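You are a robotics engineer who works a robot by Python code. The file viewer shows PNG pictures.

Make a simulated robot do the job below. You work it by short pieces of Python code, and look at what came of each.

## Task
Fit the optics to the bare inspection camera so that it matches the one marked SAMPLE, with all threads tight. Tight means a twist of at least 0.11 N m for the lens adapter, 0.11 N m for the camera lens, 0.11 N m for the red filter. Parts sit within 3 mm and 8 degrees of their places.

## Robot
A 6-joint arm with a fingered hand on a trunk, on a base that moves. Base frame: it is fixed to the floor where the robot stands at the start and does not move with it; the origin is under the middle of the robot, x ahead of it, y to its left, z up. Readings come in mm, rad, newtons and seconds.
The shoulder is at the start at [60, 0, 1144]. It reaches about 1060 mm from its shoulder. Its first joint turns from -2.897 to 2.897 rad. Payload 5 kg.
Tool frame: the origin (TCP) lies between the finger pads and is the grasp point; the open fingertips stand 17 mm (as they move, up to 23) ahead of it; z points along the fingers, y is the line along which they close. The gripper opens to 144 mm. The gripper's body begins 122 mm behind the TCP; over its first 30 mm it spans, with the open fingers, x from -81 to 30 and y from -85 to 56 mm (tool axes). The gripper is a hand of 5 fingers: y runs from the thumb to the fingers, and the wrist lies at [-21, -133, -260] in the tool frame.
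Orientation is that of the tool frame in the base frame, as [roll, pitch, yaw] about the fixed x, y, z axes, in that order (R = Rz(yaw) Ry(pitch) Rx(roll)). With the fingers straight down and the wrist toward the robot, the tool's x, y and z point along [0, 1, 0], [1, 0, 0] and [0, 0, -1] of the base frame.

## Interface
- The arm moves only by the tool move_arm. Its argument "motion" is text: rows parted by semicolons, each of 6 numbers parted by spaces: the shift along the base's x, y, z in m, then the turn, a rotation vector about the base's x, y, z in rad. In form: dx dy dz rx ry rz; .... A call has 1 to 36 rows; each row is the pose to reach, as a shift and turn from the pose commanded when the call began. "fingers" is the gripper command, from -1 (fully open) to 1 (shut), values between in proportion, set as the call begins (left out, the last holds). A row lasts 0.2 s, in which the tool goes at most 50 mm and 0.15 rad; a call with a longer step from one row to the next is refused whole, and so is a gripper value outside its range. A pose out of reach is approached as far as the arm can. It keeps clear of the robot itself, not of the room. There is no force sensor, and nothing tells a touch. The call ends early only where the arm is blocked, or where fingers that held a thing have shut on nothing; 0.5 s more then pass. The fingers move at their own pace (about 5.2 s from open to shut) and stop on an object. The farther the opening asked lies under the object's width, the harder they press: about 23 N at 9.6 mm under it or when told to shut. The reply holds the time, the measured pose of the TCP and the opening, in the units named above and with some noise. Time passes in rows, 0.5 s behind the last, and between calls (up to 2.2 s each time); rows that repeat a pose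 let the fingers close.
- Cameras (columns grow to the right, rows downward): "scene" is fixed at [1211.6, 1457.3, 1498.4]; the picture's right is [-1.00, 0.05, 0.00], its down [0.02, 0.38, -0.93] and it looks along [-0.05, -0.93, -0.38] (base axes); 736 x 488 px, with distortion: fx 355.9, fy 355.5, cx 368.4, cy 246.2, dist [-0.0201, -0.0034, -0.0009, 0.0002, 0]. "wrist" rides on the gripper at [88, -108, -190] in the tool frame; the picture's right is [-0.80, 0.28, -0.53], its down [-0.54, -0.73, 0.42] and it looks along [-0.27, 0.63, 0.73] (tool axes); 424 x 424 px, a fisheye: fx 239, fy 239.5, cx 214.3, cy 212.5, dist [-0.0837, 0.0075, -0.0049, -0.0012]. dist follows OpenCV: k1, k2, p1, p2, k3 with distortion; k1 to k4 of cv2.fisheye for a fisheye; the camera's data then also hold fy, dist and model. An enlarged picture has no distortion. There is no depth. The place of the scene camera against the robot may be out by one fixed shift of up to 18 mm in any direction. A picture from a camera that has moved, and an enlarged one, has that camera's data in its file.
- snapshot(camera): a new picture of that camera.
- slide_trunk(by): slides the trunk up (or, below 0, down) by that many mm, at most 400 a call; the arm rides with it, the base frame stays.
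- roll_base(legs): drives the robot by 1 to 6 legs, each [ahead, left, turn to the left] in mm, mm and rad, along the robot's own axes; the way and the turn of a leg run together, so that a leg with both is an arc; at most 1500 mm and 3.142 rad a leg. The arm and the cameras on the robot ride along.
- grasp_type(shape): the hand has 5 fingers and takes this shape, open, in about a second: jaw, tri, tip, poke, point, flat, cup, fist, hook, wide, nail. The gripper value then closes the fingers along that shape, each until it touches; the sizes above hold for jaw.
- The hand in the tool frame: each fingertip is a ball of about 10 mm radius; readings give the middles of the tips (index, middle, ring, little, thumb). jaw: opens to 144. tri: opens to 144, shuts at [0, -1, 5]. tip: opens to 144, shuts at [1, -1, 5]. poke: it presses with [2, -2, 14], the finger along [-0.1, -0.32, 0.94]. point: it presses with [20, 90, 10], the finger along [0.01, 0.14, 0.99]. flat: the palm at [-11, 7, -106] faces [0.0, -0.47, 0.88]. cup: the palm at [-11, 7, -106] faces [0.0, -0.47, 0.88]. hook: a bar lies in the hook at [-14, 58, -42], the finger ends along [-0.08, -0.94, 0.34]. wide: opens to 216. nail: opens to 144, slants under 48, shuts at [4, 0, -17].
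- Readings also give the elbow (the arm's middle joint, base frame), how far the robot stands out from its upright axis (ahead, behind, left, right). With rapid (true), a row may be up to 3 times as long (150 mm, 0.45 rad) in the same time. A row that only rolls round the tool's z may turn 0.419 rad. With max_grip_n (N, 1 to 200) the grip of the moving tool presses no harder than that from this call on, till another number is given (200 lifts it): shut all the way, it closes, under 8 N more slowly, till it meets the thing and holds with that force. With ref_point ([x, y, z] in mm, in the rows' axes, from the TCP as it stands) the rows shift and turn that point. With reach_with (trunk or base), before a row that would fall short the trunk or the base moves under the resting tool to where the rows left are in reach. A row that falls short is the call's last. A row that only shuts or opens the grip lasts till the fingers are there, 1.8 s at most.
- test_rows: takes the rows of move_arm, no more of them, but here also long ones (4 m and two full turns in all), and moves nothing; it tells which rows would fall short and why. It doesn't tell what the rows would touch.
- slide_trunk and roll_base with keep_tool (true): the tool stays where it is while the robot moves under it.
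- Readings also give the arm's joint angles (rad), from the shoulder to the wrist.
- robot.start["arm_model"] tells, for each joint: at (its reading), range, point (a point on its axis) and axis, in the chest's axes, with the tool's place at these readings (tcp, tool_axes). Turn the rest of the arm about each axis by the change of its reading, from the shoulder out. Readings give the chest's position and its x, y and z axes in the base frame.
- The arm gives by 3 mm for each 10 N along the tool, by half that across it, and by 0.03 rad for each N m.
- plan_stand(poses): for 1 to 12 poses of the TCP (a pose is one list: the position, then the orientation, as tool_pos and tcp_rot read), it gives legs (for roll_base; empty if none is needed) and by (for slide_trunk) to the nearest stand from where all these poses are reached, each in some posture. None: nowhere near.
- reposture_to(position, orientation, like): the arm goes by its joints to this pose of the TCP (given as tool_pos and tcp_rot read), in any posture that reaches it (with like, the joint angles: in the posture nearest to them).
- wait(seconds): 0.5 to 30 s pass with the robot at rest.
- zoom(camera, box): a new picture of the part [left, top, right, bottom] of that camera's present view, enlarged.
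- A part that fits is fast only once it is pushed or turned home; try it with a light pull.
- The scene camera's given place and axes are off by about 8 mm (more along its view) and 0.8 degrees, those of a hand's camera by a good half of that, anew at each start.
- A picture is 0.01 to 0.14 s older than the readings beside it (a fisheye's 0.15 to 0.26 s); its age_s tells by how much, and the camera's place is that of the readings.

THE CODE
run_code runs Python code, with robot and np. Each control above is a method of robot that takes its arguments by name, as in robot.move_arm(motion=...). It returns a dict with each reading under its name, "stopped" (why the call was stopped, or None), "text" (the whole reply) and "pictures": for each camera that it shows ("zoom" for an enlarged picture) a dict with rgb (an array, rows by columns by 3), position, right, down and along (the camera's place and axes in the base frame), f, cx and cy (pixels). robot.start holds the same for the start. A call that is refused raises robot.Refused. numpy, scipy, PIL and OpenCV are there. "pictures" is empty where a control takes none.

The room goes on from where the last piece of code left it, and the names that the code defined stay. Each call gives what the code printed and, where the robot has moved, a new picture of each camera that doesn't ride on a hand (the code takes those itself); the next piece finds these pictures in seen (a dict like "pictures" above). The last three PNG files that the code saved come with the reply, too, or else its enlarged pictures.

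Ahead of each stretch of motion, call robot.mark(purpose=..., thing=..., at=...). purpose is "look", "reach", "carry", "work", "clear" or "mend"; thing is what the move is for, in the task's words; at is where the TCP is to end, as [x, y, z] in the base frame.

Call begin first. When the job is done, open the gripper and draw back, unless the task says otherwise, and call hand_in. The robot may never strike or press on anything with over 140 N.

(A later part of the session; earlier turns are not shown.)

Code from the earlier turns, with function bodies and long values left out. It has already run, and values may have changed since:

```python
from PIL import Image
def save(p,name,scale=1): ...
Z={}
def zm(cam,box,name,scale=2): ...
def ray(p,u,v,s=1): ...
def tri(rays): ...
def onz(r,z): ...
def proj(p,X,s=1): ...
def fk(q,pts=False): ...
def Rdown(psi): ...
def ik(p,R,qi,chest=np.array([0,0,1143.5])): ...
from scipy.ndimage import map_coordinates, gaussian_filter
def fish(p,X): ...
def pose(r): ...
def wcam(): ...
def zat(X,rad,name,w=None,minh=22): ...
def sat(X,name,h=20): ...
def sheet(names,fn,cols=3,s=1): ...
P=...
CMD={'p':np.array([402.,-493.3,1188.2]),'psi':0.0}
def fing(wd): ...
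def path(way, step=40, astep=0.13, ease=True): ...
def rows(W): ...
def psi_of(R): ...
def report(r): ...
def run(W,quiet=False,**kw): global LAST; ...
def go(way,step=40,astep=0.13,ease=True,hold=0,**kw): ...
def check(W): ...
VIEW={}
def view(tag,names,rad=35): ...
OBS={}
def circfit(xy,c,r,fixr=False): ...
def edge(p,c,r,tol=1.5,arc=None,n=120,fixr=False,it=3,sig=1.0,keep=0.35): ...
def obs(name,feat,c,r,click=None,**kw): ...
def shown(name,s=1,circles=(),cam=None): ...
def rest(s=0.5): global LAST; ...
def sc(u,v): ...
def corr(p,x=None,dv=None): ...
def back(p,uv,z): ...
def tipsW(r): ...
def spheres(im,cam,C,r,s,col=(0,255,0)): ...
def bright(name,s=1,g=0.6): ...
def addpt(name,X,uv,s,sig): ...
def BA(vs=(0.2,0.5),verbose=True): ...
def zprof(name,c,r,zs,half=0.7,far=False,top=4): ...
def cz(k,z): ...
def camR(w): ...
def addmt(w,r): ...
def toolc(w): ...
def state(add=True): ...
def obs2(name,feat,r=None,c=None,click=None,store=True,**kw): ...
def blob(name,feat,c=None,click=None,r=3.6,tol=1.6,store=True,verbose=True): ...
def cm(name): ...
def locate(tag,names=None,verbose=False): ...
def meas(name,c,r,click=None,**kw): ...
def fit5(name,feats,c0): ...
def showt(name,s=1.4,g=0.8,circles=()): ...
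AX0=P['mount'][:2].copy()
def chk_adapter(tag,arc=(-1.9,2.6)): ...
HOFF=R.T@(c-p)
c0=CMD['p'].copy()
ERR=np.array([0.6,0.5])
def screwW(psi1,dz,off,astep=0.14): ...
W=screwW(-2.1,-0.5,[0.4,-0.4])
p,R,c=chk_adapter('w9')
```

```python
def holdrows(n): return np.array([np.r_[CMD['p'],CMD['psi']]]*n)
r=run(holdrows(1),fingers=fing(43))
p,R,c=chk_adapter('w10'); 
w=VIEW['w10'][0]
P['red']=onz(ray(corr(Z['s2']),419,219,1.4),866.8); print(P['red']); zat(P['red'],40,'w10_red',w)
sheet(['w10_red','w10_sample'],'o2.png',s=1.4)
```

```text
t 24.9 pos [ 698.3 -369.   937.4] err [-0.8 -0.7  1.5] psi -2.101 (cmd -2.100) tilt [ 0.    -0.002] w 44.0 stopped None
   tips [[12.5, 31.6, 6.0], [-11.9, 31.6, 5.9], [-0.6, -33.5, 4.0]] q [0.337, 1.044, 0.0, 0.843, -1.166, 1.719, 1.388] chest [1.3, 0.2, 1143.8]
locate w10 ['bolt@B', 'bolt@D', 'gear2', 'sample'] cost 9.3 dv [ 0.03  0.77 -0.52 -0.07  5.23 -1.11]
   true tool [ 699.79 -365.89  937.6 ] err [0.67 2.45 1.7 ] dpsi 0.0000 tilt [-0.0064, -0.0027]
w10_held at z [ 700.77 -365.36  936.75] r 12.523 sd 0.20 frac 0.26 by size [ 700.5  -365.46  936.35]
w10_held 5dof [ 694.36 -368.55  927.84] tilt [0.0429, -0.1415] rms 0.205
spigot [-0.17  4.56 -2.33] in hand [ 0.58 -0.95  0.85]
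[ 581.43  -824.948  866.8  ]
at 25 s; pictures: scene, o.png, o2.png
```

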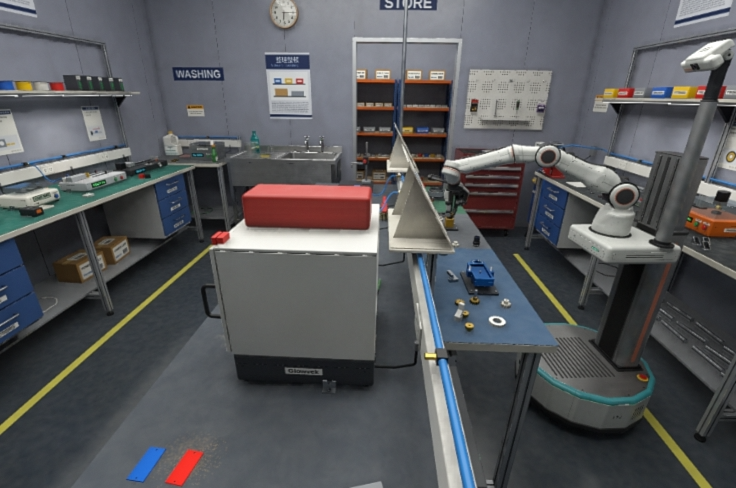

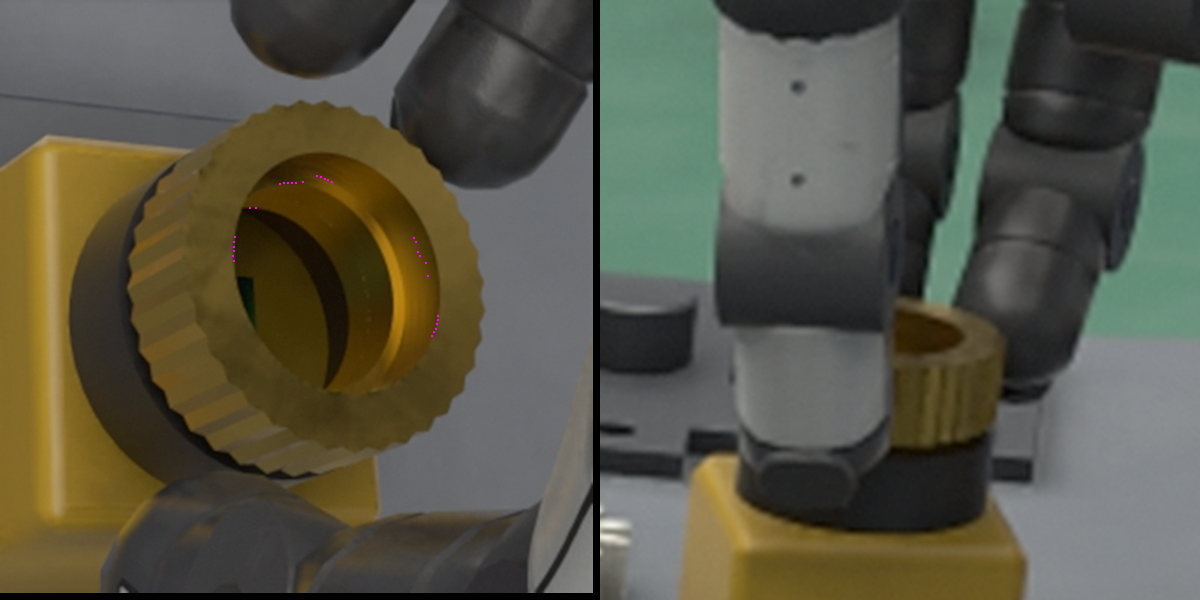

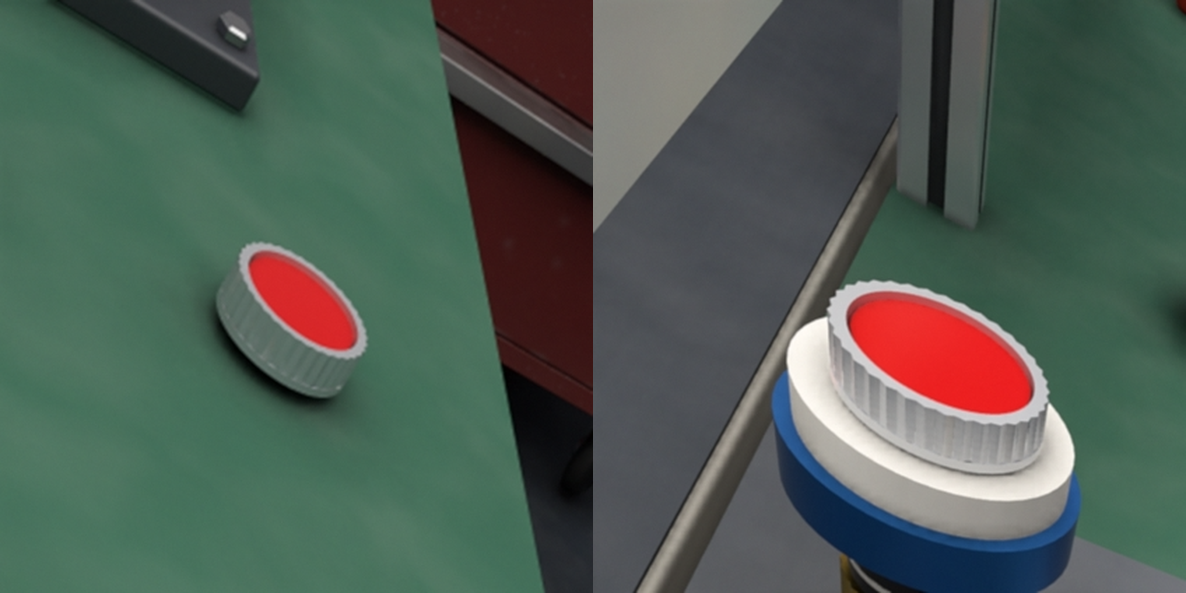

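```python
def onaxis(name,r,z0,ax=None,**kw):
    ax=AX0 if ax is None else ax
    c,cs=meas(name,np.r_[ax,z0],r,**kw); o=cm(name)['position']; d=c-o; t=((ax-o[:2])@d[:2])/(d[:2]@d[:2]); X=o+d*t
    print('   on axis z %.2f lateral miss %.2f'%(X[2],np.linalg.norm(X[:2]-ax))); return X[2]
onaxis('w10_held',12.55,937.6,tol=1.0,arc=(-1.9-2.8,2.6-2.8)); onaxis('w8_held',12.55,937.9,tol=1.0,arc=(-1.9,2.6))
for t,ks in (('w10','BD'),('w6','ABC'),('w8','ABC')):
    for k in ks: blob(t+'_bolt@'+k,'bolt@%s:o'%k,r=3.78)
    obs2(t+'_gear2','gear2:i')
for n,f in list(OBS):
    if f.startswith('bolt') and n[0]=='v': blob(n,f,r=3.78,verbose=False)
obs2('w10_sample','sample:o'); obs2('w6_gear','gear:i'); obs2('w8_gear','gear:i'); obs2('w6_lens','lens:o');obs2('w8_lens','lens:o')
obs2('w10_red','red:o',r=18.3,click=(216,214),tol=1.5); obs2('s2','red:o',r=18.3,tol=2,keep=0.8)
del OBS['v0_b2','gear:i']
BA(vs=(0.7,1.5),verbose=False)
```

```text
w10_held at z [ 700.41 -367.79  937.6 ] r 12.606 sd 0.05 frac 0.97 by size [ 700.97 -367.58  938.41]
   on axis z 937.45 lateral miss 0.14
w8_held at z [ 700.24 -367.67  937.9 ] r 12.553 sd 0.05 frac 0.90 by size [ 700.21 -367.67  937.94]
   on axis z 937.86 lateral miss 0.03
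w10_bolt@B bolt@B:o [ 739.2  -336.6   867.76] r 3.82 ecc 1.023 True
w10_bolt@D bolt@D:o [ 733.46 -406.3   867.75] r 3.80 ecc 1.006 True
w10_gear2 gear2:i [ 718.44 -500.13  876.17] r 4.06 sd 0.02 frac 1.00
w6_bolt@A bolt@A:o [ 668.48 -330.34  867.62] r 3.79 ecc 1.008 True
w6_bolt@B bolt@B:o [ 737.9  -336.19  867.76] r 3.78 ecc 1.002 True
w6_bolt@C bolt@C:o [ 662.6  -399.9   867.88] r 3.79 ecc 1.002 True
w6_gear2 gear2:i [ 716.58 -499.47  876.17] r 4.05 sd 0.02 frac 1.00
w8_bolt@A bolt@A:o [ 667.92 -329.25  867.62] r 3.77 ecc 1.007 True
w8_bolt@B bolt@B:o [ 737.08 -335.03  867.76] r 3.80 ecc 1.004 True
w8_bolt@C bolt@C:o [ 662.11 -398.6   867.88] r 3.78 ecc 1.002 True
w8_gear2 gear2:i [ 715.92 -497.73  876.17] r 4.03 sd 0.02 frac 1.00
w10_sample sample:o [ 839.39 -521.27  992.87] r 18.41 sd 0.17 frac 0.93
w6_gear gear:i [ 732.57 -109.5   875.54] r 4.02 sd 0.02 frac 1.00
w8_gear gear:i [ 731.65 -109.23  875.54] r 4.02 sd 0.02 frac 1.00
w6_lens lens:o [ 631.01 -111.19  902.25] r 13.96 sd 0.04 frac 0.94
w8_lens lens:o [ 630.43 -110.82  902.25] r 13.91 sd 0.04 frac 0.93
w10_red red:o [ 582.71 -828.67  866.8 ] r 18.28 sd 0.16 frac 0.94
s2 red:o [ 580.93 -825.85  866.8 ] r 18.80 sd 0.45 frac 0.81
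cost 214.5 wrist [-0.55 -1.01  8.96  0.74 -5.33  0.3 ] +- [0.42 0.41 0.55 0.84 0.79 0.98]
scene [ -8.37 -11.93  -3.16 -10.71  -6.58 -16.4 ] [2.27 1.63 2.93 0.93 1.14 1.25]
adapter [720.05  10.68 867.34] [0.36 0.35 0.53]
bolt@A [ 668.88 -330.23  867.42] [0.37 0.35 0.59]
bolt@B [ 738.42 -335.98  867.62] [0.38 0.36 0.57]
bolt@C [ 663.08 -399.87  867.64] [0.41 0.39 0.59]
bolt@D [ 732.68 -405.63  867.62] [0.42 0.4  0.59]
gear [ 732.85 -108.92  875.38] [0.32 0.32 0.53]
gear2 [ 717.47 -499.66  875.66] [0.48 0.46 0.6 ]
green [ 875.85 -125.68  866.7 ] [0.44 0.38 0.57]
lens [ 631.01 -110.79  902.05] [0.31 0.31 0.52]
light [691.42  95.63 865.38] [0.4  0.4  0.54]
mount [ 700.71 -367.91  923.23] [0.39 0.37 0.56]
red [ 579.93 -831.99  864.75] [1.1  2.16 1.22]
sample [ 838.65 -519.41  993.24] [0.53 0.5  0.59]
white [765.9  523.32 861.37] [0.76 0.89 0.59]
{'adapter:o': 18.21, 'adapter:i': 12.52, 'lens:o': 14.0, 'lens:i': 11.25, 'light:o': 27.93, 'light:i': 14.2, 'mount:o': 18.45, 'mount:i': 14.51, 'green:i': 15.54, 'white:o': 25.13, 'white:i': 14.03, 'bolt:o': 3.79, 'gear2:i': 4.04, 'gear:i': 4.04, 'sample:o': 18.3, 'red:o': 18.48}
v0 [1.11 0.08 0.65 1.4  0.39 0.24]
v1 [ 0.42 -0.04 -1.04 -0.88 -0.54 -1.78]
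v2b [-0.3   0.18 -1.15 -1.59  0.98 -0.35]
v3 [0.2  0.32 0.91 0.74 0.87 0.99]
v4 [ 0.48 -0.21 -0.58 -0.16  0.15 -0.29]
v5 [-0.96 -0.16 -0.29  0.62 -0.35  0.05]
w10 [-0.21  0.23 -0.3   0.49  0.59 -0.77]
w6 [-0.09  0.27  0.08  0.3  -0.24  0.68]
w8 [-0.24 -0.85  0.73  0.19 -1.71  0.02]
at 25 s; pictures: none, as the robot has not moved
```

```python
AX0=P['mount'][:2].copy()
w,p,R=locate('w10'); onaxis('w10_held',12.55,937.4,tol=1.0,arc=(-1.9-2.8,2.6-2.8))
def backW(psi1,p1,astep=0.26):
    a0=CMD['psi']; p0=CMD['p'].copy(); sg=np.sign(psi1-a0)
    n=int(np.ceil((abs(psi1-a0)-0.13-0.13-0.05)/astep))
    A=np.linspace(a0+sg*0.13,psi1-sg*0.18,n+1); pm=(p0+p1)/2
    return np.array([np.r_[pm,a] for a in A]+[np.r_[p1,psi1-sg*0.05],np.r_[p1,psi1]])
W=backW(0.8,np.r_[AX0-[0.8,0.7],937.2]); print(robot.test_rows(motion=rows(W))['text'])
r=run(np.vstack([W,W[-1:],W[-1:]]))
def chk_adapter(tag,z0,arc=(-1.9,2.6)):
    w,p,R=locate(tag); a=CMD['psi']-0.7
    zat(p+[0,0,-8],36,tag+'_held',w); z=onaxis(tag+'_held',12.55,z0,tol=1.0,arc=(arc[0]+a,arc[1]+a)); c=np.r_[AX0,z]
    print('in hand',(R.T@(c-p)).round(2))
    sat(P['mount']+[-10,0,20],'s'+tag,h=20)
    sheet([showt(tag+'_held',1.4,0.8),showt('s'+tag,3,0.8).crop((900,450,1500,1050))],'o.png'); return p,R,c
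p,R,c=chk_adapter('w11',937.3)
```

```text
locate w10 ['bolt@B', 'bolt@D', 'gear2', 'sample'] cost 0.4 dv [-0.28  0.28 -0.29  0.32  0.34 -0.62]
   true tool [ 700.26 -366.52  937.17] err [1.14 1.82 1.27] dpsi 0.0003 tilt [-0.0014, -0.0022]
w10_held at z [ 700.78 -368.01  937.4 ] r 12.580 sd 0.04 frac 0.97 by size [ 701.08 -367.9   937.84]
   on axis z 937.35 lateral miss 0.12
every row is in reach
fingertips at the last pose, as now bent (base frame): [[714.0, -337.0, 932.0], [731.0, -354.0, 932.0], [718.0, -400.0, 1020.0], [728.0, -413.0, 1028.0], [677.0, -392.0, 934.0]]
t 28.8 pos [ 700.  -368.5  937.9] err [0.1 0.1 0.7] psi 0.797 (cmd 0.800) tilt [-0.006 -0.001] w 43.6 stopped None
   tips [[11.5, 30.5, 6.3], [-11.9, 31.6, 5.9], [-0.6, -33.5, 4.0]] q [0.705, 1.087, 0.0, 0.759, 0.206, 1.562, -2.145] chest [2.1, -0.6, 1142.4]
locate w11 ['bolt@A', 'bolt@B', 'bolt@C', 'gear', 'gear2', 'green', 'lens', 'light'] cost 4.0 dv [ 0.39  0.77  0.46 -2.59 -1.16  2.56]
   true tool [ 701.37 -367.75  939.15] err [1.47 0.86 1.95] dpsi -0.0011 tilt [-0.0024, -0.0016]
w11_held at z [ 700.76 -367.97  937.3 ] r 12.570 sd 0.04 frac 0.88 by size [ 700.55 -367.99  937.6 ]
   on axis z 937.37 lateral miss 0.06
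in hand [ 0.36 -0.58  1.78]
at 29 s; pictures: scene, o.png
```

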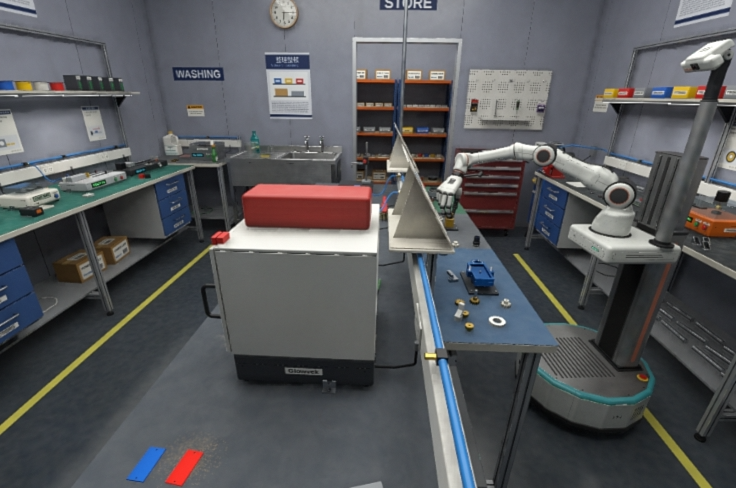

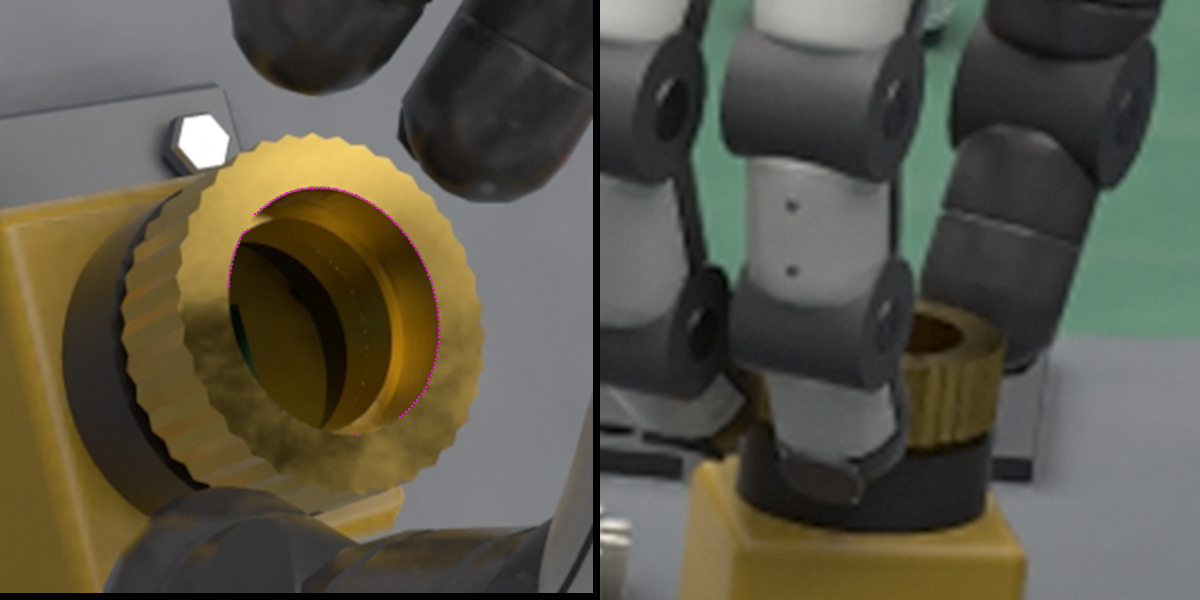

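```python
ERR=np.array([1.2,1.2])
def stroke(psi1,push,adv,off=(0.3,-0.4),grip=12,hold=3):
    r=run(holdrows(1),fingers=1,max_grip_n=grip)
    W=screwW(psi1,-adv,off); W[:,2]-=push*np.minimum(1,np.arange(1,len(W)+1)/2)
    return run(np.vstack([W]+[W[-1:]]*hold))
r=stroke(-2.2,1.0,0.8)
p,R,c=chk_adapter('w12',936.6)
```

```text
t 30.3 pos [ 699.9 -368.5  937.9] err [-0.   0.1  0.7] psi 0.797 (cmd 0.800) tilt [-0.006 -0.001] w 29.7 stopped None
   tips [[12.9, 21.6, 5.2], [-13.0, 22.8, 6.3], [0.0, -27.4, 3.7]] q [0.705, 1.087, 0.0, 0.759, 0.206, 1.564, -2.145] chest [2.1, -0.7, 1142.4]
t 35.8 pos [ 699.7 -368.3  936.1] err [0.7 1.  0.7] psi -2.199 (cmd -2.200) tilt [ 0.003 -0.001] w 28.1 stopped None
   tips [[12.9, 21.6, 5.2], [-12.0, 22.7, 4.6], [0.0, -27.4, 3.7]] q [0.34, 1.107, 0.0, 0.726, -1.199, 1.845, 1.374] chest [1.9, -0.6, 1144.0]
locate w12 ['bolt@B', 'bolt@D', 'gear2'] cost 1.8 dv [-1.03 -0.71  0.47 -0.9   0.97 -0.37]
   true tool [ 700.57 -367.72  937.59] err [1.54 1.54 2.19] dpsi 0.0013 tilt [0.0025, -0.0017]
w12_held at z [ 700.5  -368.11  936.6 ] r 12.624 sd 0.04 frac 1.00 by size [ 701.26 -367.92  937.69]
   on axis z 936.94 lateral miss 0.14
in hand [0.23 0.08 0.64]
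at 36 s; pictures: scene, o.png
```

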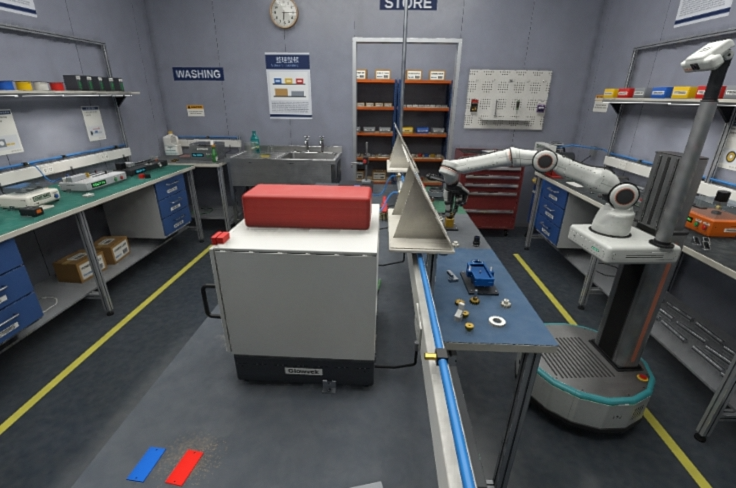

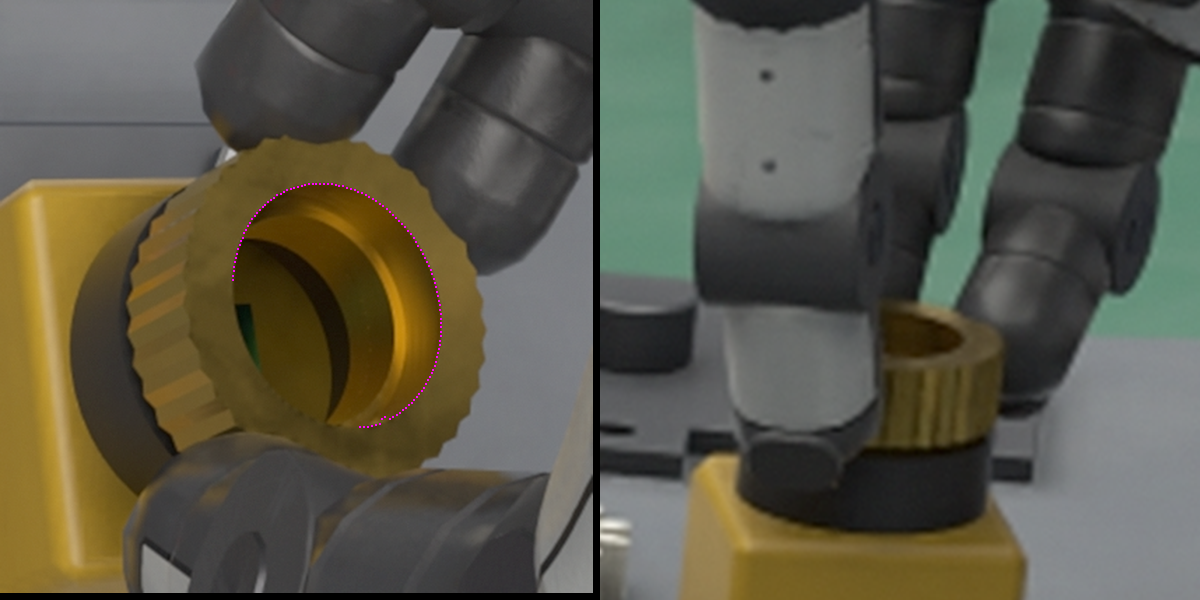

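```python
def knurl(name,c,r,psi,N=None,arc=(1.75-0.7,3.6-0.7),dz=0):
    p=cm(name); img=gaussian_filter(np.sqrt(p['rgb'].astype(float)+4),(0.7,0.7,0))
    an=np.linspace(arc[0],arc[1],400); zz=np.linspace(-8,-3,12)+dz
    X=np.stack([np.tile(c[0]+r*np.cos(an+psi),(12,1)),np.tile(c[1]+r*np.sin(an+psi),(12,1)),c[2]+np.tile(zz[:,None],(1,400))],-1); uv=proj(p,X)
    I=map_coordinates(img.sum(2),[uv[...,1],uv[...,0]],order=1).mean(0); I=(I-gaussian_filter(I,25))*np.hanning(400)
    if N is None:
        Ns=np.arange(20,60,0.25); N=Ns[np.argmax([abs((I*np.exp(-1j*n*an)).sum()) for n in Ns])]; print('N',N)
    s=(I*np.exp(-1j*N*(an-an.mean()))).sum(); return -np.angle(s)/N,abs(s)
KA=(1.75,3.0)
for t,z in (('w8',937.8),('w10',937.35),('w11',937.37),('w12',936.94)): print(t,knurl(t+'_held',np.r_[AX0,z],18.2,VIEW[t][2]['psi'],arc=KA))
```

```text
N 35.5
w8 (np.float64(-0.05974817227547796), np.float64(51.533324666490984))
N 30.0
w10 (np.float64(0.03589390697038), np.float64(34.02261349727211))
N 35.5
w11 (np.float64(0.01755944165529628), np.float64(22.92535223605578))
N 28.25
w12 (np.float64(-0.09546315679927155), np.float64(52.53842699553068))
at 36 s; pictures: none, as the robot has not moved
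```

```python
def cycle(tag,z,psi0=0.8,psi1=-2.2):
    run(holdrows(1),fingers=fing(43),quiet=True)
    W=backW(psi0,np.r_[AX0-ERR-(Rdown(psi0)@[0.3,-0.4,0])[:2],z-0.5]); run(W,quiet=True)
    run(holdrows(1),fingers=1,max_grip_n=12,quiet=True)
    p,R,c=chk_adapter(tag+'a',z); k0=knurl(tag+'a_held',c,18.2,psi_of(R),N=36,arc=KA)
    W=screwW(psi1,-0.45,(0.3,-0.4)); W[:,2]-=0.5; run(np.vstack([W]+[W[-1:]]*3))
    p,R,c=chk_adapter(tag+'b',z-0.4); k1=knurl(tag+'b_held',c,18.2,psi_of(R),N=36,arc=KA); print('KNURL',k0,k1,'z',c[2]); return c[2]
z=cycle('w13',936.9)
if z<936.65: z=cycle('w14',z)
```

```text
locate w13a ['bolt@A', 'bolt@B', 'bolt@C', 'gear', 'gear2', 'lens', 'light'] cost 2.9 dv [-0.34  0.01  1.3  -0.84 -1.36  0.24]
   true tool [ 701.16 -368.01  937.81] err [1.16 1.03 1.41] dpsi 0.0004 tilt [-0.0024, 0.0049]
w13a_held at z [ 700.8  -367.95  936.9 ] r 12.567 sd 0.03 frac 0.92 by size [ 700.62 -367.96  937.15]
   on axis z 937.02 lateral miss 0.04
in hand [ 0.39 -0.25  0.79]
t 48.0 pos [ 699.6 -369.   936.3] err [0.6 0.3 0.9] psi -2.201 (cmd -2.200) tilt [-0.006  0.001] w 28.2 stopped None
   tips [[12.8, 22.2, 5.2], [-12.8, 21.3, 7.0], [-0.7, -26.4, 3.9]] q [0.34, 1.122, 0.0, 0.7, -1.211, 1.869, 1.351] chest [1.4, -0.5, 1143.4]
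locate w13b ['bolt@B', 'bolt@D', 'gear2'] cost 1.3 dv [ 0.06 -1.07  0.17 -1.21  0.   -0.34]
   true tool [ 700.21 -367.97  937.43] err [1.18 1.28 1.98] dpsi -0.0009 tilt [-0.0052, 0.0014]
w13b_held at z [ 700.71 -368.06  936.5 ] r 12.601 sd 0.03 frac 1.00 by size [ 701.23 -367.94  937.24]
   on axis z 936.54 lateral miss 0.15
in hand [ 0.37 -0.35  0.89]
KNURL (np.float64(-0.005848047654574574), np.float64(28.003319217386338)) (np.float64(-0.08067930671287893), np.float64(6.173339340792684)) z 936.5396697836056
locate w14a ['bolt@A', 'bolt@C', 'gear', 'gear2', 'green', 'lens', 'light'] cost 1.6 dv [ 0.03  1.12 -0.34  0.19 -0.26 -0.9 ]
   true tool [ 701.23 -367.67  937.47] err [1.23 1.37 1.43] dpsi -0.0029 tilt [-0.0012, 0.0004]
w14a_held at z [ 700.78 -368.    936.54] r 12.590 sd 0.04 frac 0.89 by size [ 700.36 -368.04  937.13]
   on axis z 936.63 lateral miss 0.10
in hand [ 0.2  -0.54  0.84]
t 60.5 pos [ 699.3 -369.2  937.1] err [0.3 0.1 2. ] psi -2.204 (cmd -2.200) tilt [-0.006  0.001] w 28.2 stopped None
   tips [[13.4, 22.0, 5.6], [-13.1, 23.3, 6.3], [-0.7, -26.6, 4.4]] q [0.34, 1.124, 0.0, 0.698, -1.215, 1.873, 1.354] chest [1.8, -0.6, 1144.1]
locate w14b ['bolt@B', 'bolt@D', 'gear2', 'sample'] cost 1.2 dv [ 0.54  0.31 -0.12 -0.41  0.04 -1.41]
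   true tool [ 700.27 -368.25  937.28] err [1.24 1.01 2.19] dpsi -0.0052 tilt [-0.0046, -0.0006]
w14b_held at z [ 700.67 -368.09  936.14] r 12.621 sd 0.03 frac 1.00 by size [ 701.41 -367.92  937.18]
   on axis z 936.24 lateral miss 0.16
in hand [ 0.16 -0.54  1.03]
KNURL (np.float64(0.004916237989465114), np.float64(34.66621050157443)) (np.float64(0.05776531274496964), np.float64(8.506650957519323)) z 936.2394798141743
at 61 s; pictures: scene, o.png
```

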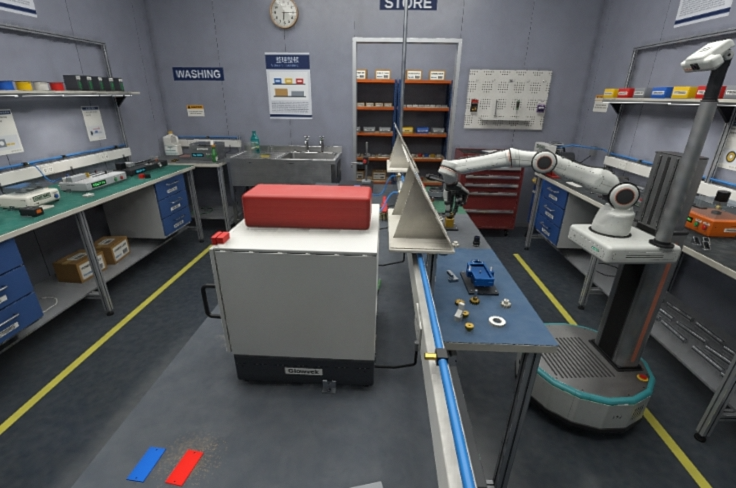

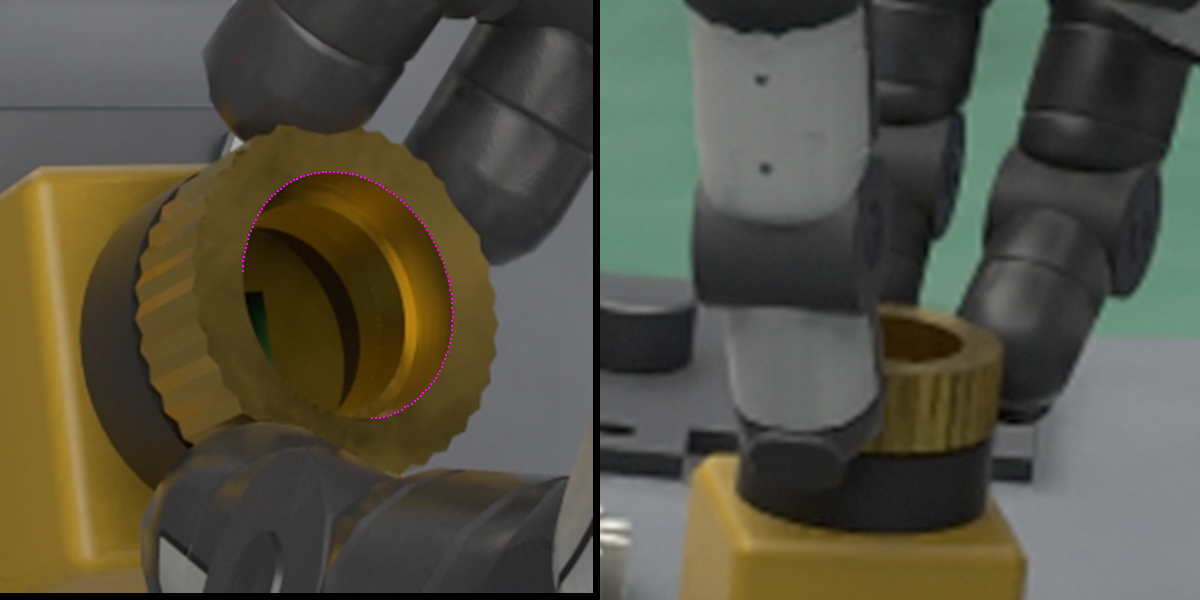

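```python
def knurl(name,c,r,psi,N=None,arc=(-2.0,-0.75)):
    p=cm(name); img=gaussian_filter(np.sqrt(p['rgb'].astype(float)+4),(0.7,0.7,0))
    an=np.linspace(arc[0],arc[1],300); rs=r+np.linspace(-0.9,0.9,73)
    X=np.stack([c[0]+np.cos(an+psi)[:,None]*rs,c[1]+np.sin(an+psi)[:,None]*rs,np.full((300,73),c[2])],-1); uv=proj(p,X)
    pr=np.stack([map_coordinates(img[...,ch],[uv[...,1],uv[...,0]],order=3) for ch in range(3)],-1)
    g=np.linalg.norm(np.gradient(pr,axis=1),axis=-1)**3; e=(g*rs).sum(1)/g.sum(1)
    I=(e-gaussian_filter(e,25))*np.hanning(300)
    if N is None:
        Ns=np.arange(20,60,0.25); N=Ns[np.argmax([abs((I*np.exp(-1j*n*an)).sum()) for n in Ns])]; print('N',N)
    s=(I*np.exp(-1j*N*(an-an.mean()))).sum(); return round(float(-np.angle(s)/N),4),round(float(abs(s)/75),3)
for t,z_ in (('w11',937.37),('w12',936.94),('w13a',937.0),('w13b',936.54),('w14a',936.63),('w14b',936.24)): print(t,knurl(t+'_held',np.r_[AX0,z_],18.2,VIEW[t][2]['psi']),knurl(t+'_held',np.r_[AX0,z_],18.2,VIEW[t][2]['psi'],N=32))
zs=np.arange(905,1000,0.1)
_c=corr
def zprof2(name,c,r,zs,half=0.7,top=6,a=0):
    p=cm(name); img=gaussian_filter(np.sqrt(p['rgb'].astype(float)+4),(0.8,0.8,0))
    a0=np.arctan2(*(p['position'][:2]-c[:2])[[1,0]])+a; an=a0+np.linspace(-half,half,80)
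    X=np.stack([np.tile(c[0]+r*np.cos(an),(len(zs),1)),np.tile(c[1]+r*np.sin(an),(len(zs),1)),np.tile(zs[:,None],(1,80))],-1)
    uv=proj(p,X); pr=np.stack([map_coordinates(img[...,ch],[uv[...,1],uv[...,0]],order=1,mode='nearest') for ch in range(3)],-1).mean(1)
    g=np.linalg.norm(np.gradient(pr,zs,axis=0),axis=1)
    from scipy.signal import find_peaks
    pk,_=find_peaks(g); pk=sorted(pk[np.argsort(-g[pk])][:top])
    print(name,'r',r,[(round(float(zs[i]),1),round(float(g[i]),1)) for i in pk])
zat(P['sample']-[0,0,35],62,'w14b_S')
for rr in (18.3,25,28): zprof2('w14b_S',P['sample'],rr,zs,top=10)
showt('w14b_S',2,0.7,[(cz('sample',z_),r_) for z_,r_ in ((923.2,18.4),(935.2,18.2),(993.2,18.3),(980,25),(970,28),(956.4,28))]).save('o.png')
```

```text
N 36.0
w11 (-0.0365, 0.212) (-0.0414, 0.136)
N 35.75
w12 (-0.0199, 0.227) (-0.0227, 0.154)
N 36.0
w13a (-0.0605, 0.219) (-0.0689, 0.144)
N 36.0
w13b (-0.0118, 0.226) (-0.013, 0.147)
N 36.0
w14a (-0.0554, 0.22) (-0.0626, 0.141)
N 35.75
w14b (-0.0496, 0.226) (-0.0555, 0.154)
w14b_S r 18.3 [(911.6, 2.9), (923.4, 1.7), (935.8, 3.3), (941.3, 4.3), (943.9, 4.4), (964.7, 3.4), (975.4, 2.9), (980.7, 2.2), (993.4, 3.2), (995.8, 7.3)]
w14b_S r 25 [(920.7, 1.9), (943.8, 2.1), (949.0, 2.7), (951.4, 2.0), (954.0, 1.2), (968.2, 2.0), (971.5, 3.9), (981.6, 3.5), (986.7, 1.8), (998.8, 1.9)]
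w14b_S r 28 [(924.5, 1.6), (935.6, 0.9), (947.1, 1.7), (952.2, 2.2), (954.8, 1.6), (957.4, 1.1), (971.3, 2.2), (974.6, 3.5), (984.6, 3.0), (989.5, 1.5)]
at 61 s; pictures: o.png
```

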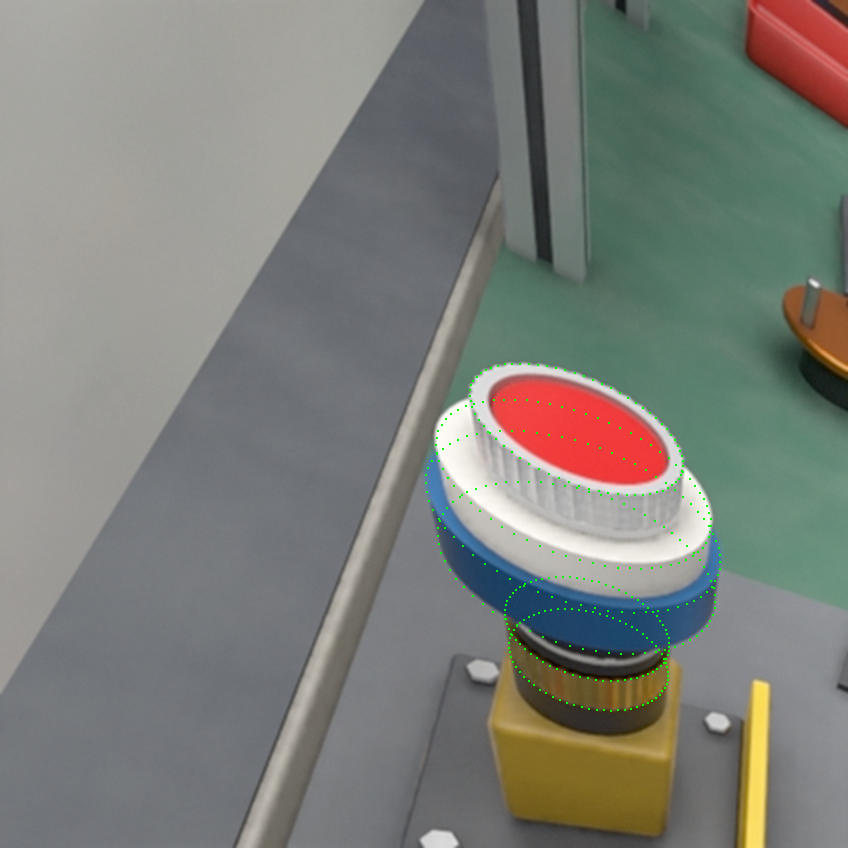

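```python
KA=(-2.0,-0.75)
z=cycle('w15',z)
if z<935.95: z=cycle('w16',z)
```

```text
locate w15a ['bolt@A', 'bolt@C', 'gear', 'gear2', 'green', 'lens', 'light'] cost 2.6 dv [ 1.01  0.94 -0.99 -1.28 -0.24  0.02]
   true tool [ 701.03 -368.3   936.99] err [1.03 0.73 1.25] dpsi -0.0008 tilt [0.0042, 0.0013]
w15a_held at z [ 700.69 -367.98  936.24] r 12.565 sd 0.03 frac 0.90 by size [ 700.53 -367.99  936.46]
   on axis z 936.20 lateral miss 0.06
in hand [0.5  0.05 0.78]
t 72.8 pos [ 699.3 -367.9  935.7] err [0.3 1.4 0.9] psi -2.195 (cmd -2.200) tilt [-0.002 -0.004] w 26.9 stopped None
   tips [[13.3, 22.5, 6.1], [-13.5, 21.5, 4.8], [2.3, -27.1, 4.5]] q [0.34, 1.107, 0.0, 0.728, -1.201, 1.843, 1.374] chest [1.4, -0.8, 1144.1]
locate w15b ['bolt@B', 'bolt@D'] cost 4.4 dv [-1.21 -1.57  0.89 -1.71  1.24 -0.71]
   true tool [ 700.37 -368.16  936.53] err [1.34 1.1  1.74] dpsi 0.0061 tilt [0.0003, -0.0033]
w15b_held at z [ 700.71 -367.93  935.84] r 12.629 sd 0.02 frac 1.00 by size [ 701.52 -367.72  936.99]
   on axis z 935.84 lateral miss 0.02
in hand [ 0.13 -0.4   0.69]
KNURL (0.0806, 0.221) (-0.0747, 0.226) z 935.836933050929
locate w16a ['bolt@A', 'bolt@C', 'gear', 'gear2', 'lens', 'light'] cost 2.0 dv [-0.05  0.27  0.54  0.02 -0.83  1.79]
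   true tool [ 701.08 -368.08  936.67] err [1.08 0.95 1.34] dpsi -0.0042 tilt [-0.0019, 0.0016]
w16a_held at z [ 700.82 -368.    935.84] r 12.575 sd 0.04 frac 0.93 by size [ 700.55 -368.03  936.2 ]
   on axis z 935.98 lateral miss 0.10
in hand [ 0.38 -0.14  0.7 ]
t 85.0 pos [ 699.8 -369.   936.4] err [0.8 0.3 2. ] psi -2.200 (cmd -2.200) tilt [ 0.004 -0.002] w 24.9 stopped None
   tips [[11.7, 21.7, 6.1], [-11.6, 23.9, 5.3], [-0.2, -26.5, 4.6]] q [0.34, 1.112, 0.0, 0.719, -1.203, 1.85, 1.374] chest [0.9, -0.6, 1143.0]
locate w16b ['bolt@B', 'bolt@D', 'gear2', 'sample'] cost 0.6 dv [ 0.13  0.67  0.27  0.24  0.1  -0.48]
   true tool [ 700.74 -368.22  936.77] err [1.71 1.04 2.38] dpsi -0.0012 tilt [0.0013, -0.0023]
w16b_held at z [ 700.71 -368.08  935.44] r 12.618 sd 0.05 frac 1.00 by size [ 701.41 -367.91  936.44]
   on axis z 935.48 lateral miss 0.16
in hand [-0.21 -0.23  1.29]
KNURL (0.0718, 0.219) (-0.0812, 0.224) z 935.4820442706244
at 85 s; pictures: scene, o.png
```

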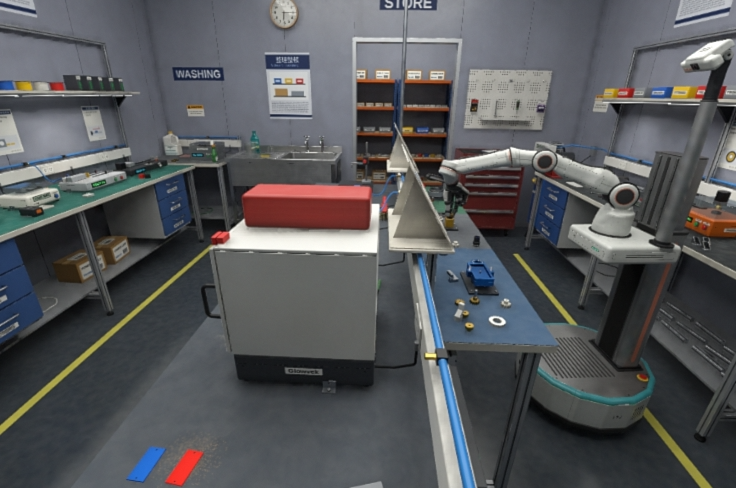

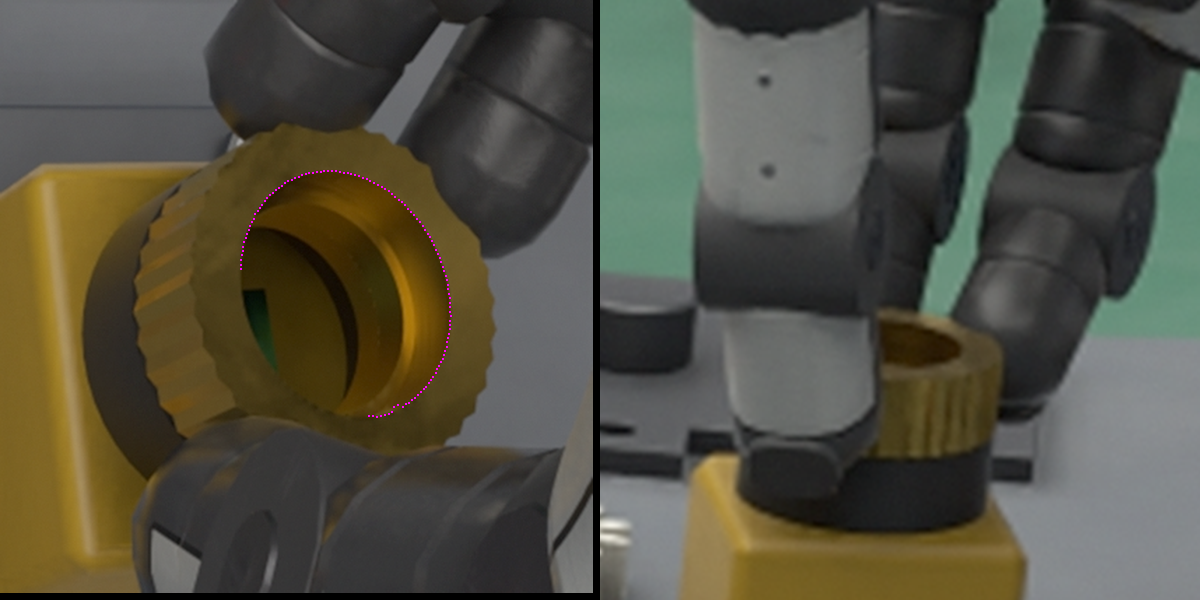

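```python
def regrip(z,psi0=0.8,op=43,grip=12,off=(0.3,-0.4)):
    run(holdrows(1),fingers=fing(op),quiet=True)
    W=backW(psi0,np.r_[AX0-ERR-(Rdown(psi0)@np.r_[off,0])[:2],z]); run(W,quiet=True)
    run(holdrows(1),fingers=1,max_grip_n=grip)
def wrapk(a,N=36): return (a+np.pi/N)%(2*np.pi/N)-np.pi/N
regrip(z-0.5)
p,R,c=chk_adapter('w17a',z); k0=knurl('w17a_held',c,18.2,psi_of(R),N=36)
W=screwW(-0.7,-0.25,(0.3,-0.4)); W[:,2]-=0.5; run(np.vstack([W]+[W[-1:]]*3))
p,R,c=chk_adapter('w17b',z-0.2); k1=knurl('w17b_held',c,18.2,psi_of(R),N=36); print('KNURL',k0,k1,wrapk(k1[0]-k0[0]))
```

```text
t 91.9 pos [ 699.3 -370.3  935.9] err [-0.7 -1.3  0.9] psi 0.802 (cmd 0.800) tilt [0.002 0.003] w 30.6 stopped None
   tips [[11.9, 22.8, 4.9], [-11.8, 24.1, 4.6], [0.7, -27.1, 3.1]] q [0.707, 1.094, 0.0, 0.754, 0.211, 1.567, -2.155] chest [1.9, -0.7, 1143.3]
locate w17a ['bolt@A', 'bolt@B', 'bolt@C', 'gear', 'gear2', 'green', 'lens', 'light'] cost 4.5 dv [ 0.17 -0.31  0.55  0.19  0.4  -0.33]
   true tool [ 700.93 -368.56  936.14] err [0.93 0.47 1.16] dpsi 0.0023 tilt [0.0025, 0.0033]
w17a_held at z [ 700.69 -367.94  935.48] r 12.572 sd 0.03 frac 0.93 by size [ 700.46 -367.96  935.8 ]
   on axis z 935.45 lateral miss 0.02
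in hand [0.61 0.31 0.69]
t 95.1 pos [ 699.5 -367.8  934.8] err [-0.1  1.8  0.6] psi -0.697 (cmd -0.700) tilt [0.002 0.002] w 29.6 stopped None
   tips [[11.9, 22.8, 4.9], [-13.5, 23.8, 5.1], [-0.9, -26.0, 4.2]] q [0.522, 0.646, 0.0, 1.545, -0.417, 0.377, 0.354] chest [1.4, -1.4, 1143.6]
locate w17b ['bolt@A', 'bolt@B'] cost 1.9 dv [ 0.78 -0.25 -0.87  0.01 -0.99 -1.17]
   true tool [ 700.55 -367.76  935.38] err [0.93 1.84 1.15] dpsi 0.0025 tilt [0.0037, 0.0014]
w17b_held at z [ 700.81 -367.76  935.28] r 12.582 sd 0.03 frac 0.85 by size [ 700.75 -367.43  935.75]
   on axis z 935.10 lateral miss 0.13
in hand [-0.02  0.22  0.28]
KNURL (0.0482, 0.219) (-0.0595, 0.223) 0.06683292519943297
at 95 s; pictures: scene, o.png
```

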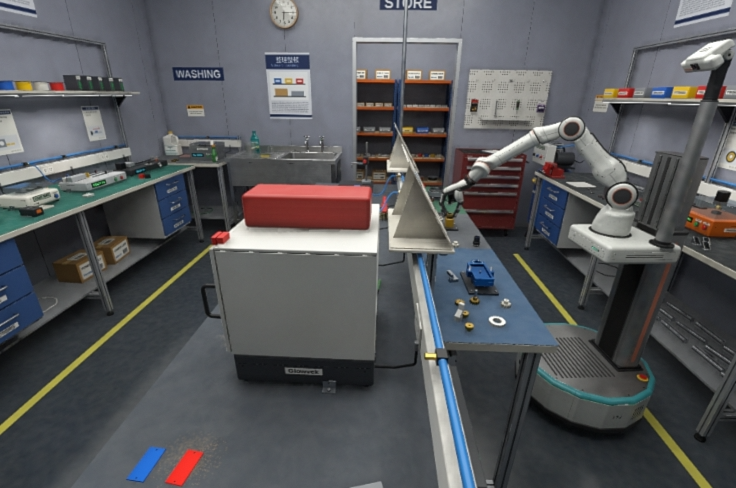

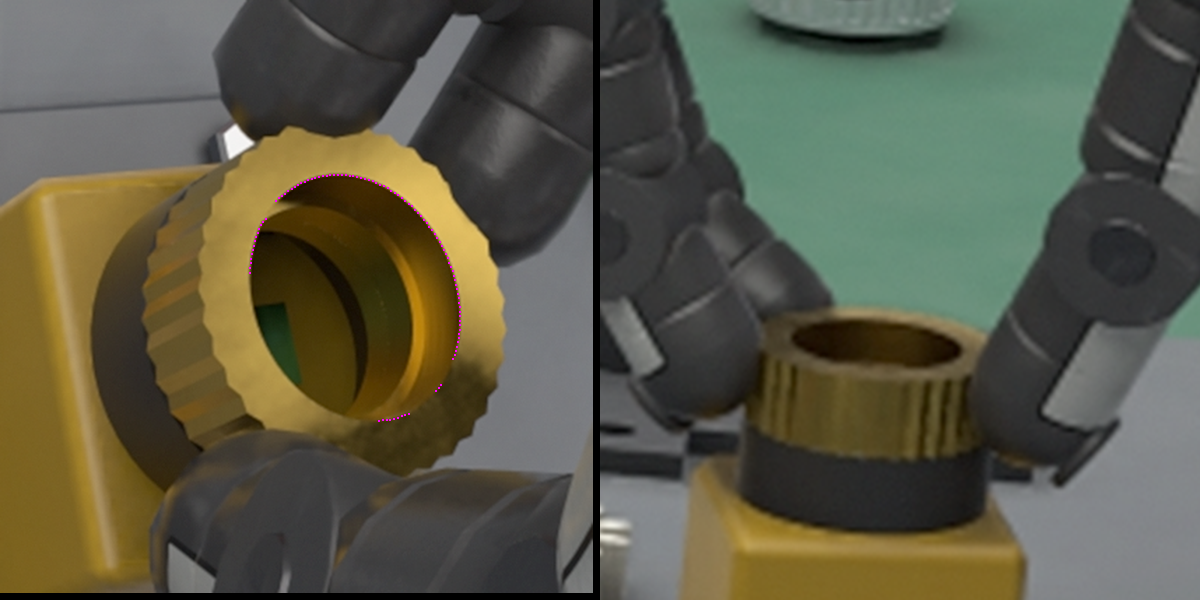

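```python
W=screwW(CMD['psi']-0.436,-0.05,(0.3,-0.4)); run(np.vstack([W]+[W[-1:]]*3))
p,R,c=chk_adapter('w17c',935.2); k2=knurl('w17c_held',c,18.2,psi_of(R),N=36); print('KNURL',k1,k2,wrapk(k2[0]-k1[0]))
```

```text
t 96.8 pos [ 699.6 -368.   935. ] err [0.2 1.6 0.8] psi -1.133 (cmd -1.136) tilt [0.002 0.   ] w 28.6 stopped None
   tips [[11.9, 22.8, 4.9], [-12.5, 23.1, 5.3], [0.2, -27.1, 4.3]] q [0.429, 0.688, 0.0, 1.471, -0.939, 0.695, 1.084] chest [1.5, -1.2, 1143.6]
locate w17c ['bolt@A', 'bolt@B', 'bolt@D'] cost 3.4 dv [ 0.4   0.82  0.63 -0.93 -1.55 -1.44]
   true tool [ 700.41 -367.84  935.73] err [1.01 1.77 1.55] dpsi 0.0009 tilt [0.0027, -0.0004]
w17c_held at z [ 700.77 -367.85  935.2 ] r 12.577 sd 0.04 frac 0.80 by size [ 700.84 -367.57  935.6 ]
   on axis z 935.09 lateral miss 0.04
in hand [0.23 0.19 0.65]
KNURL (-0.0595, 0.223) (-0.0228, 0.228) 0.036699999999999997
at 97 s; pictures: scene, o.png
```

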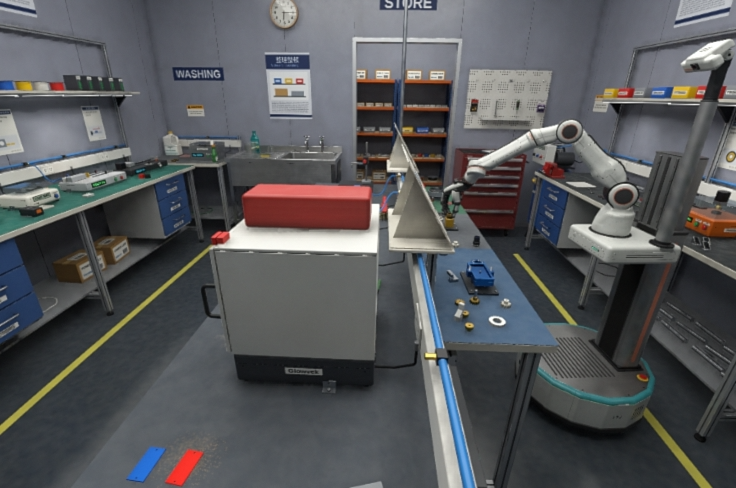

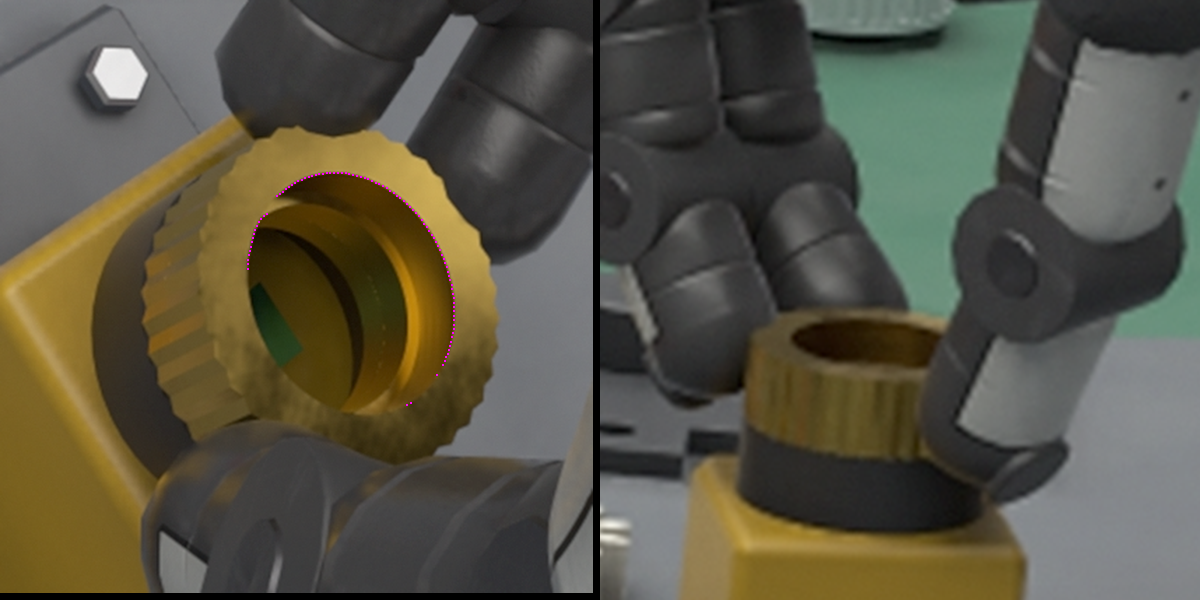

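```python
def unwrap(name,c,r0,r1,n=720):
    p=cm(name); an=np.linspace(-np.pi,np.pi,n,endpoint=False); rs=np.arange(r0,r1,0.12)
    X=np.stack([c[0]+rs[:,None]*np.cos(an),c[1]+rs[:,None]*np.sin(an),np.full((len(rs),n),c[2])],-1); uv=proj(p,X)
    I=np.log(map_coordinates(p['rgb'][...,:2].astype(float).sum(2)+10,[uv[...,1],uv[...,0]],order=1)); return I
def hp(I):
    H=gaussian_filter(I,1.0)-gaussian_filter(I,(7,7),mode=('nearest','wrap')); s=np.sqrt(gaussian_filter(H**2,(20,14),mode=('nearest','wrap'))); return H/(s+0.002)
def texrot(n1,c1,n2,c2,r0=13.4,r1=17.0):
    A=hp(unwrap(n1,c1,r0,r1));B=hp(unwrap(n2,c2,r0,r1)); A-=gaussian_filter(A,(0,30),mode='wrap');B-=gaussian_filter(B,(0,30),mode='wrap')
    cc=np.fft.ifft(np.fft.fft(B,axis=1)*np.conj(np.fft.fft(A,axis=1)),axis=1).real.sum(0)/np.sqrt((A**2).sum()*(B**2).sum())
    from scipy.signal import find_peaks
    cc=np.fft.fftshift(cc); pk,_=find_peaks(cc); pk=pk[np.argsort(-cc[pk])][:3]
    print(n1,n2,[(round((i-360)*np.pi/360,3),round(float(cc[i]),2)) for i in pk.tolist()]); return A,B
ims=[]
for a,b in (('w16b','w17a'),('w17a','w17b'),('w17b','w17c')):
    A,B=texrot(a+'_held',np.r_[AX0,935.3],b+'_held',np.r_[AX0,935.2]); ims+=[B]
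Image.fromarray(np.clip(128+50*np.vstack(ims),0,255).astype(np.uint8)).resize((1440,3*len(B)*4)).save('o.png')
```

```text
w16b_held w17a_held [(-2.644, 0.15), (3.089, 0.13), (-2.059, 0.1)]
w17a_held w17b_held [(-2.234, 0.16), (-1.632, 0.11), (-1.204, 0.11)]
w17b_held w17c_held [(-0.428, 0.21), (0.611, 0.15), (-1.388, 0.13)]
at 97 s; pictures: o.png
```

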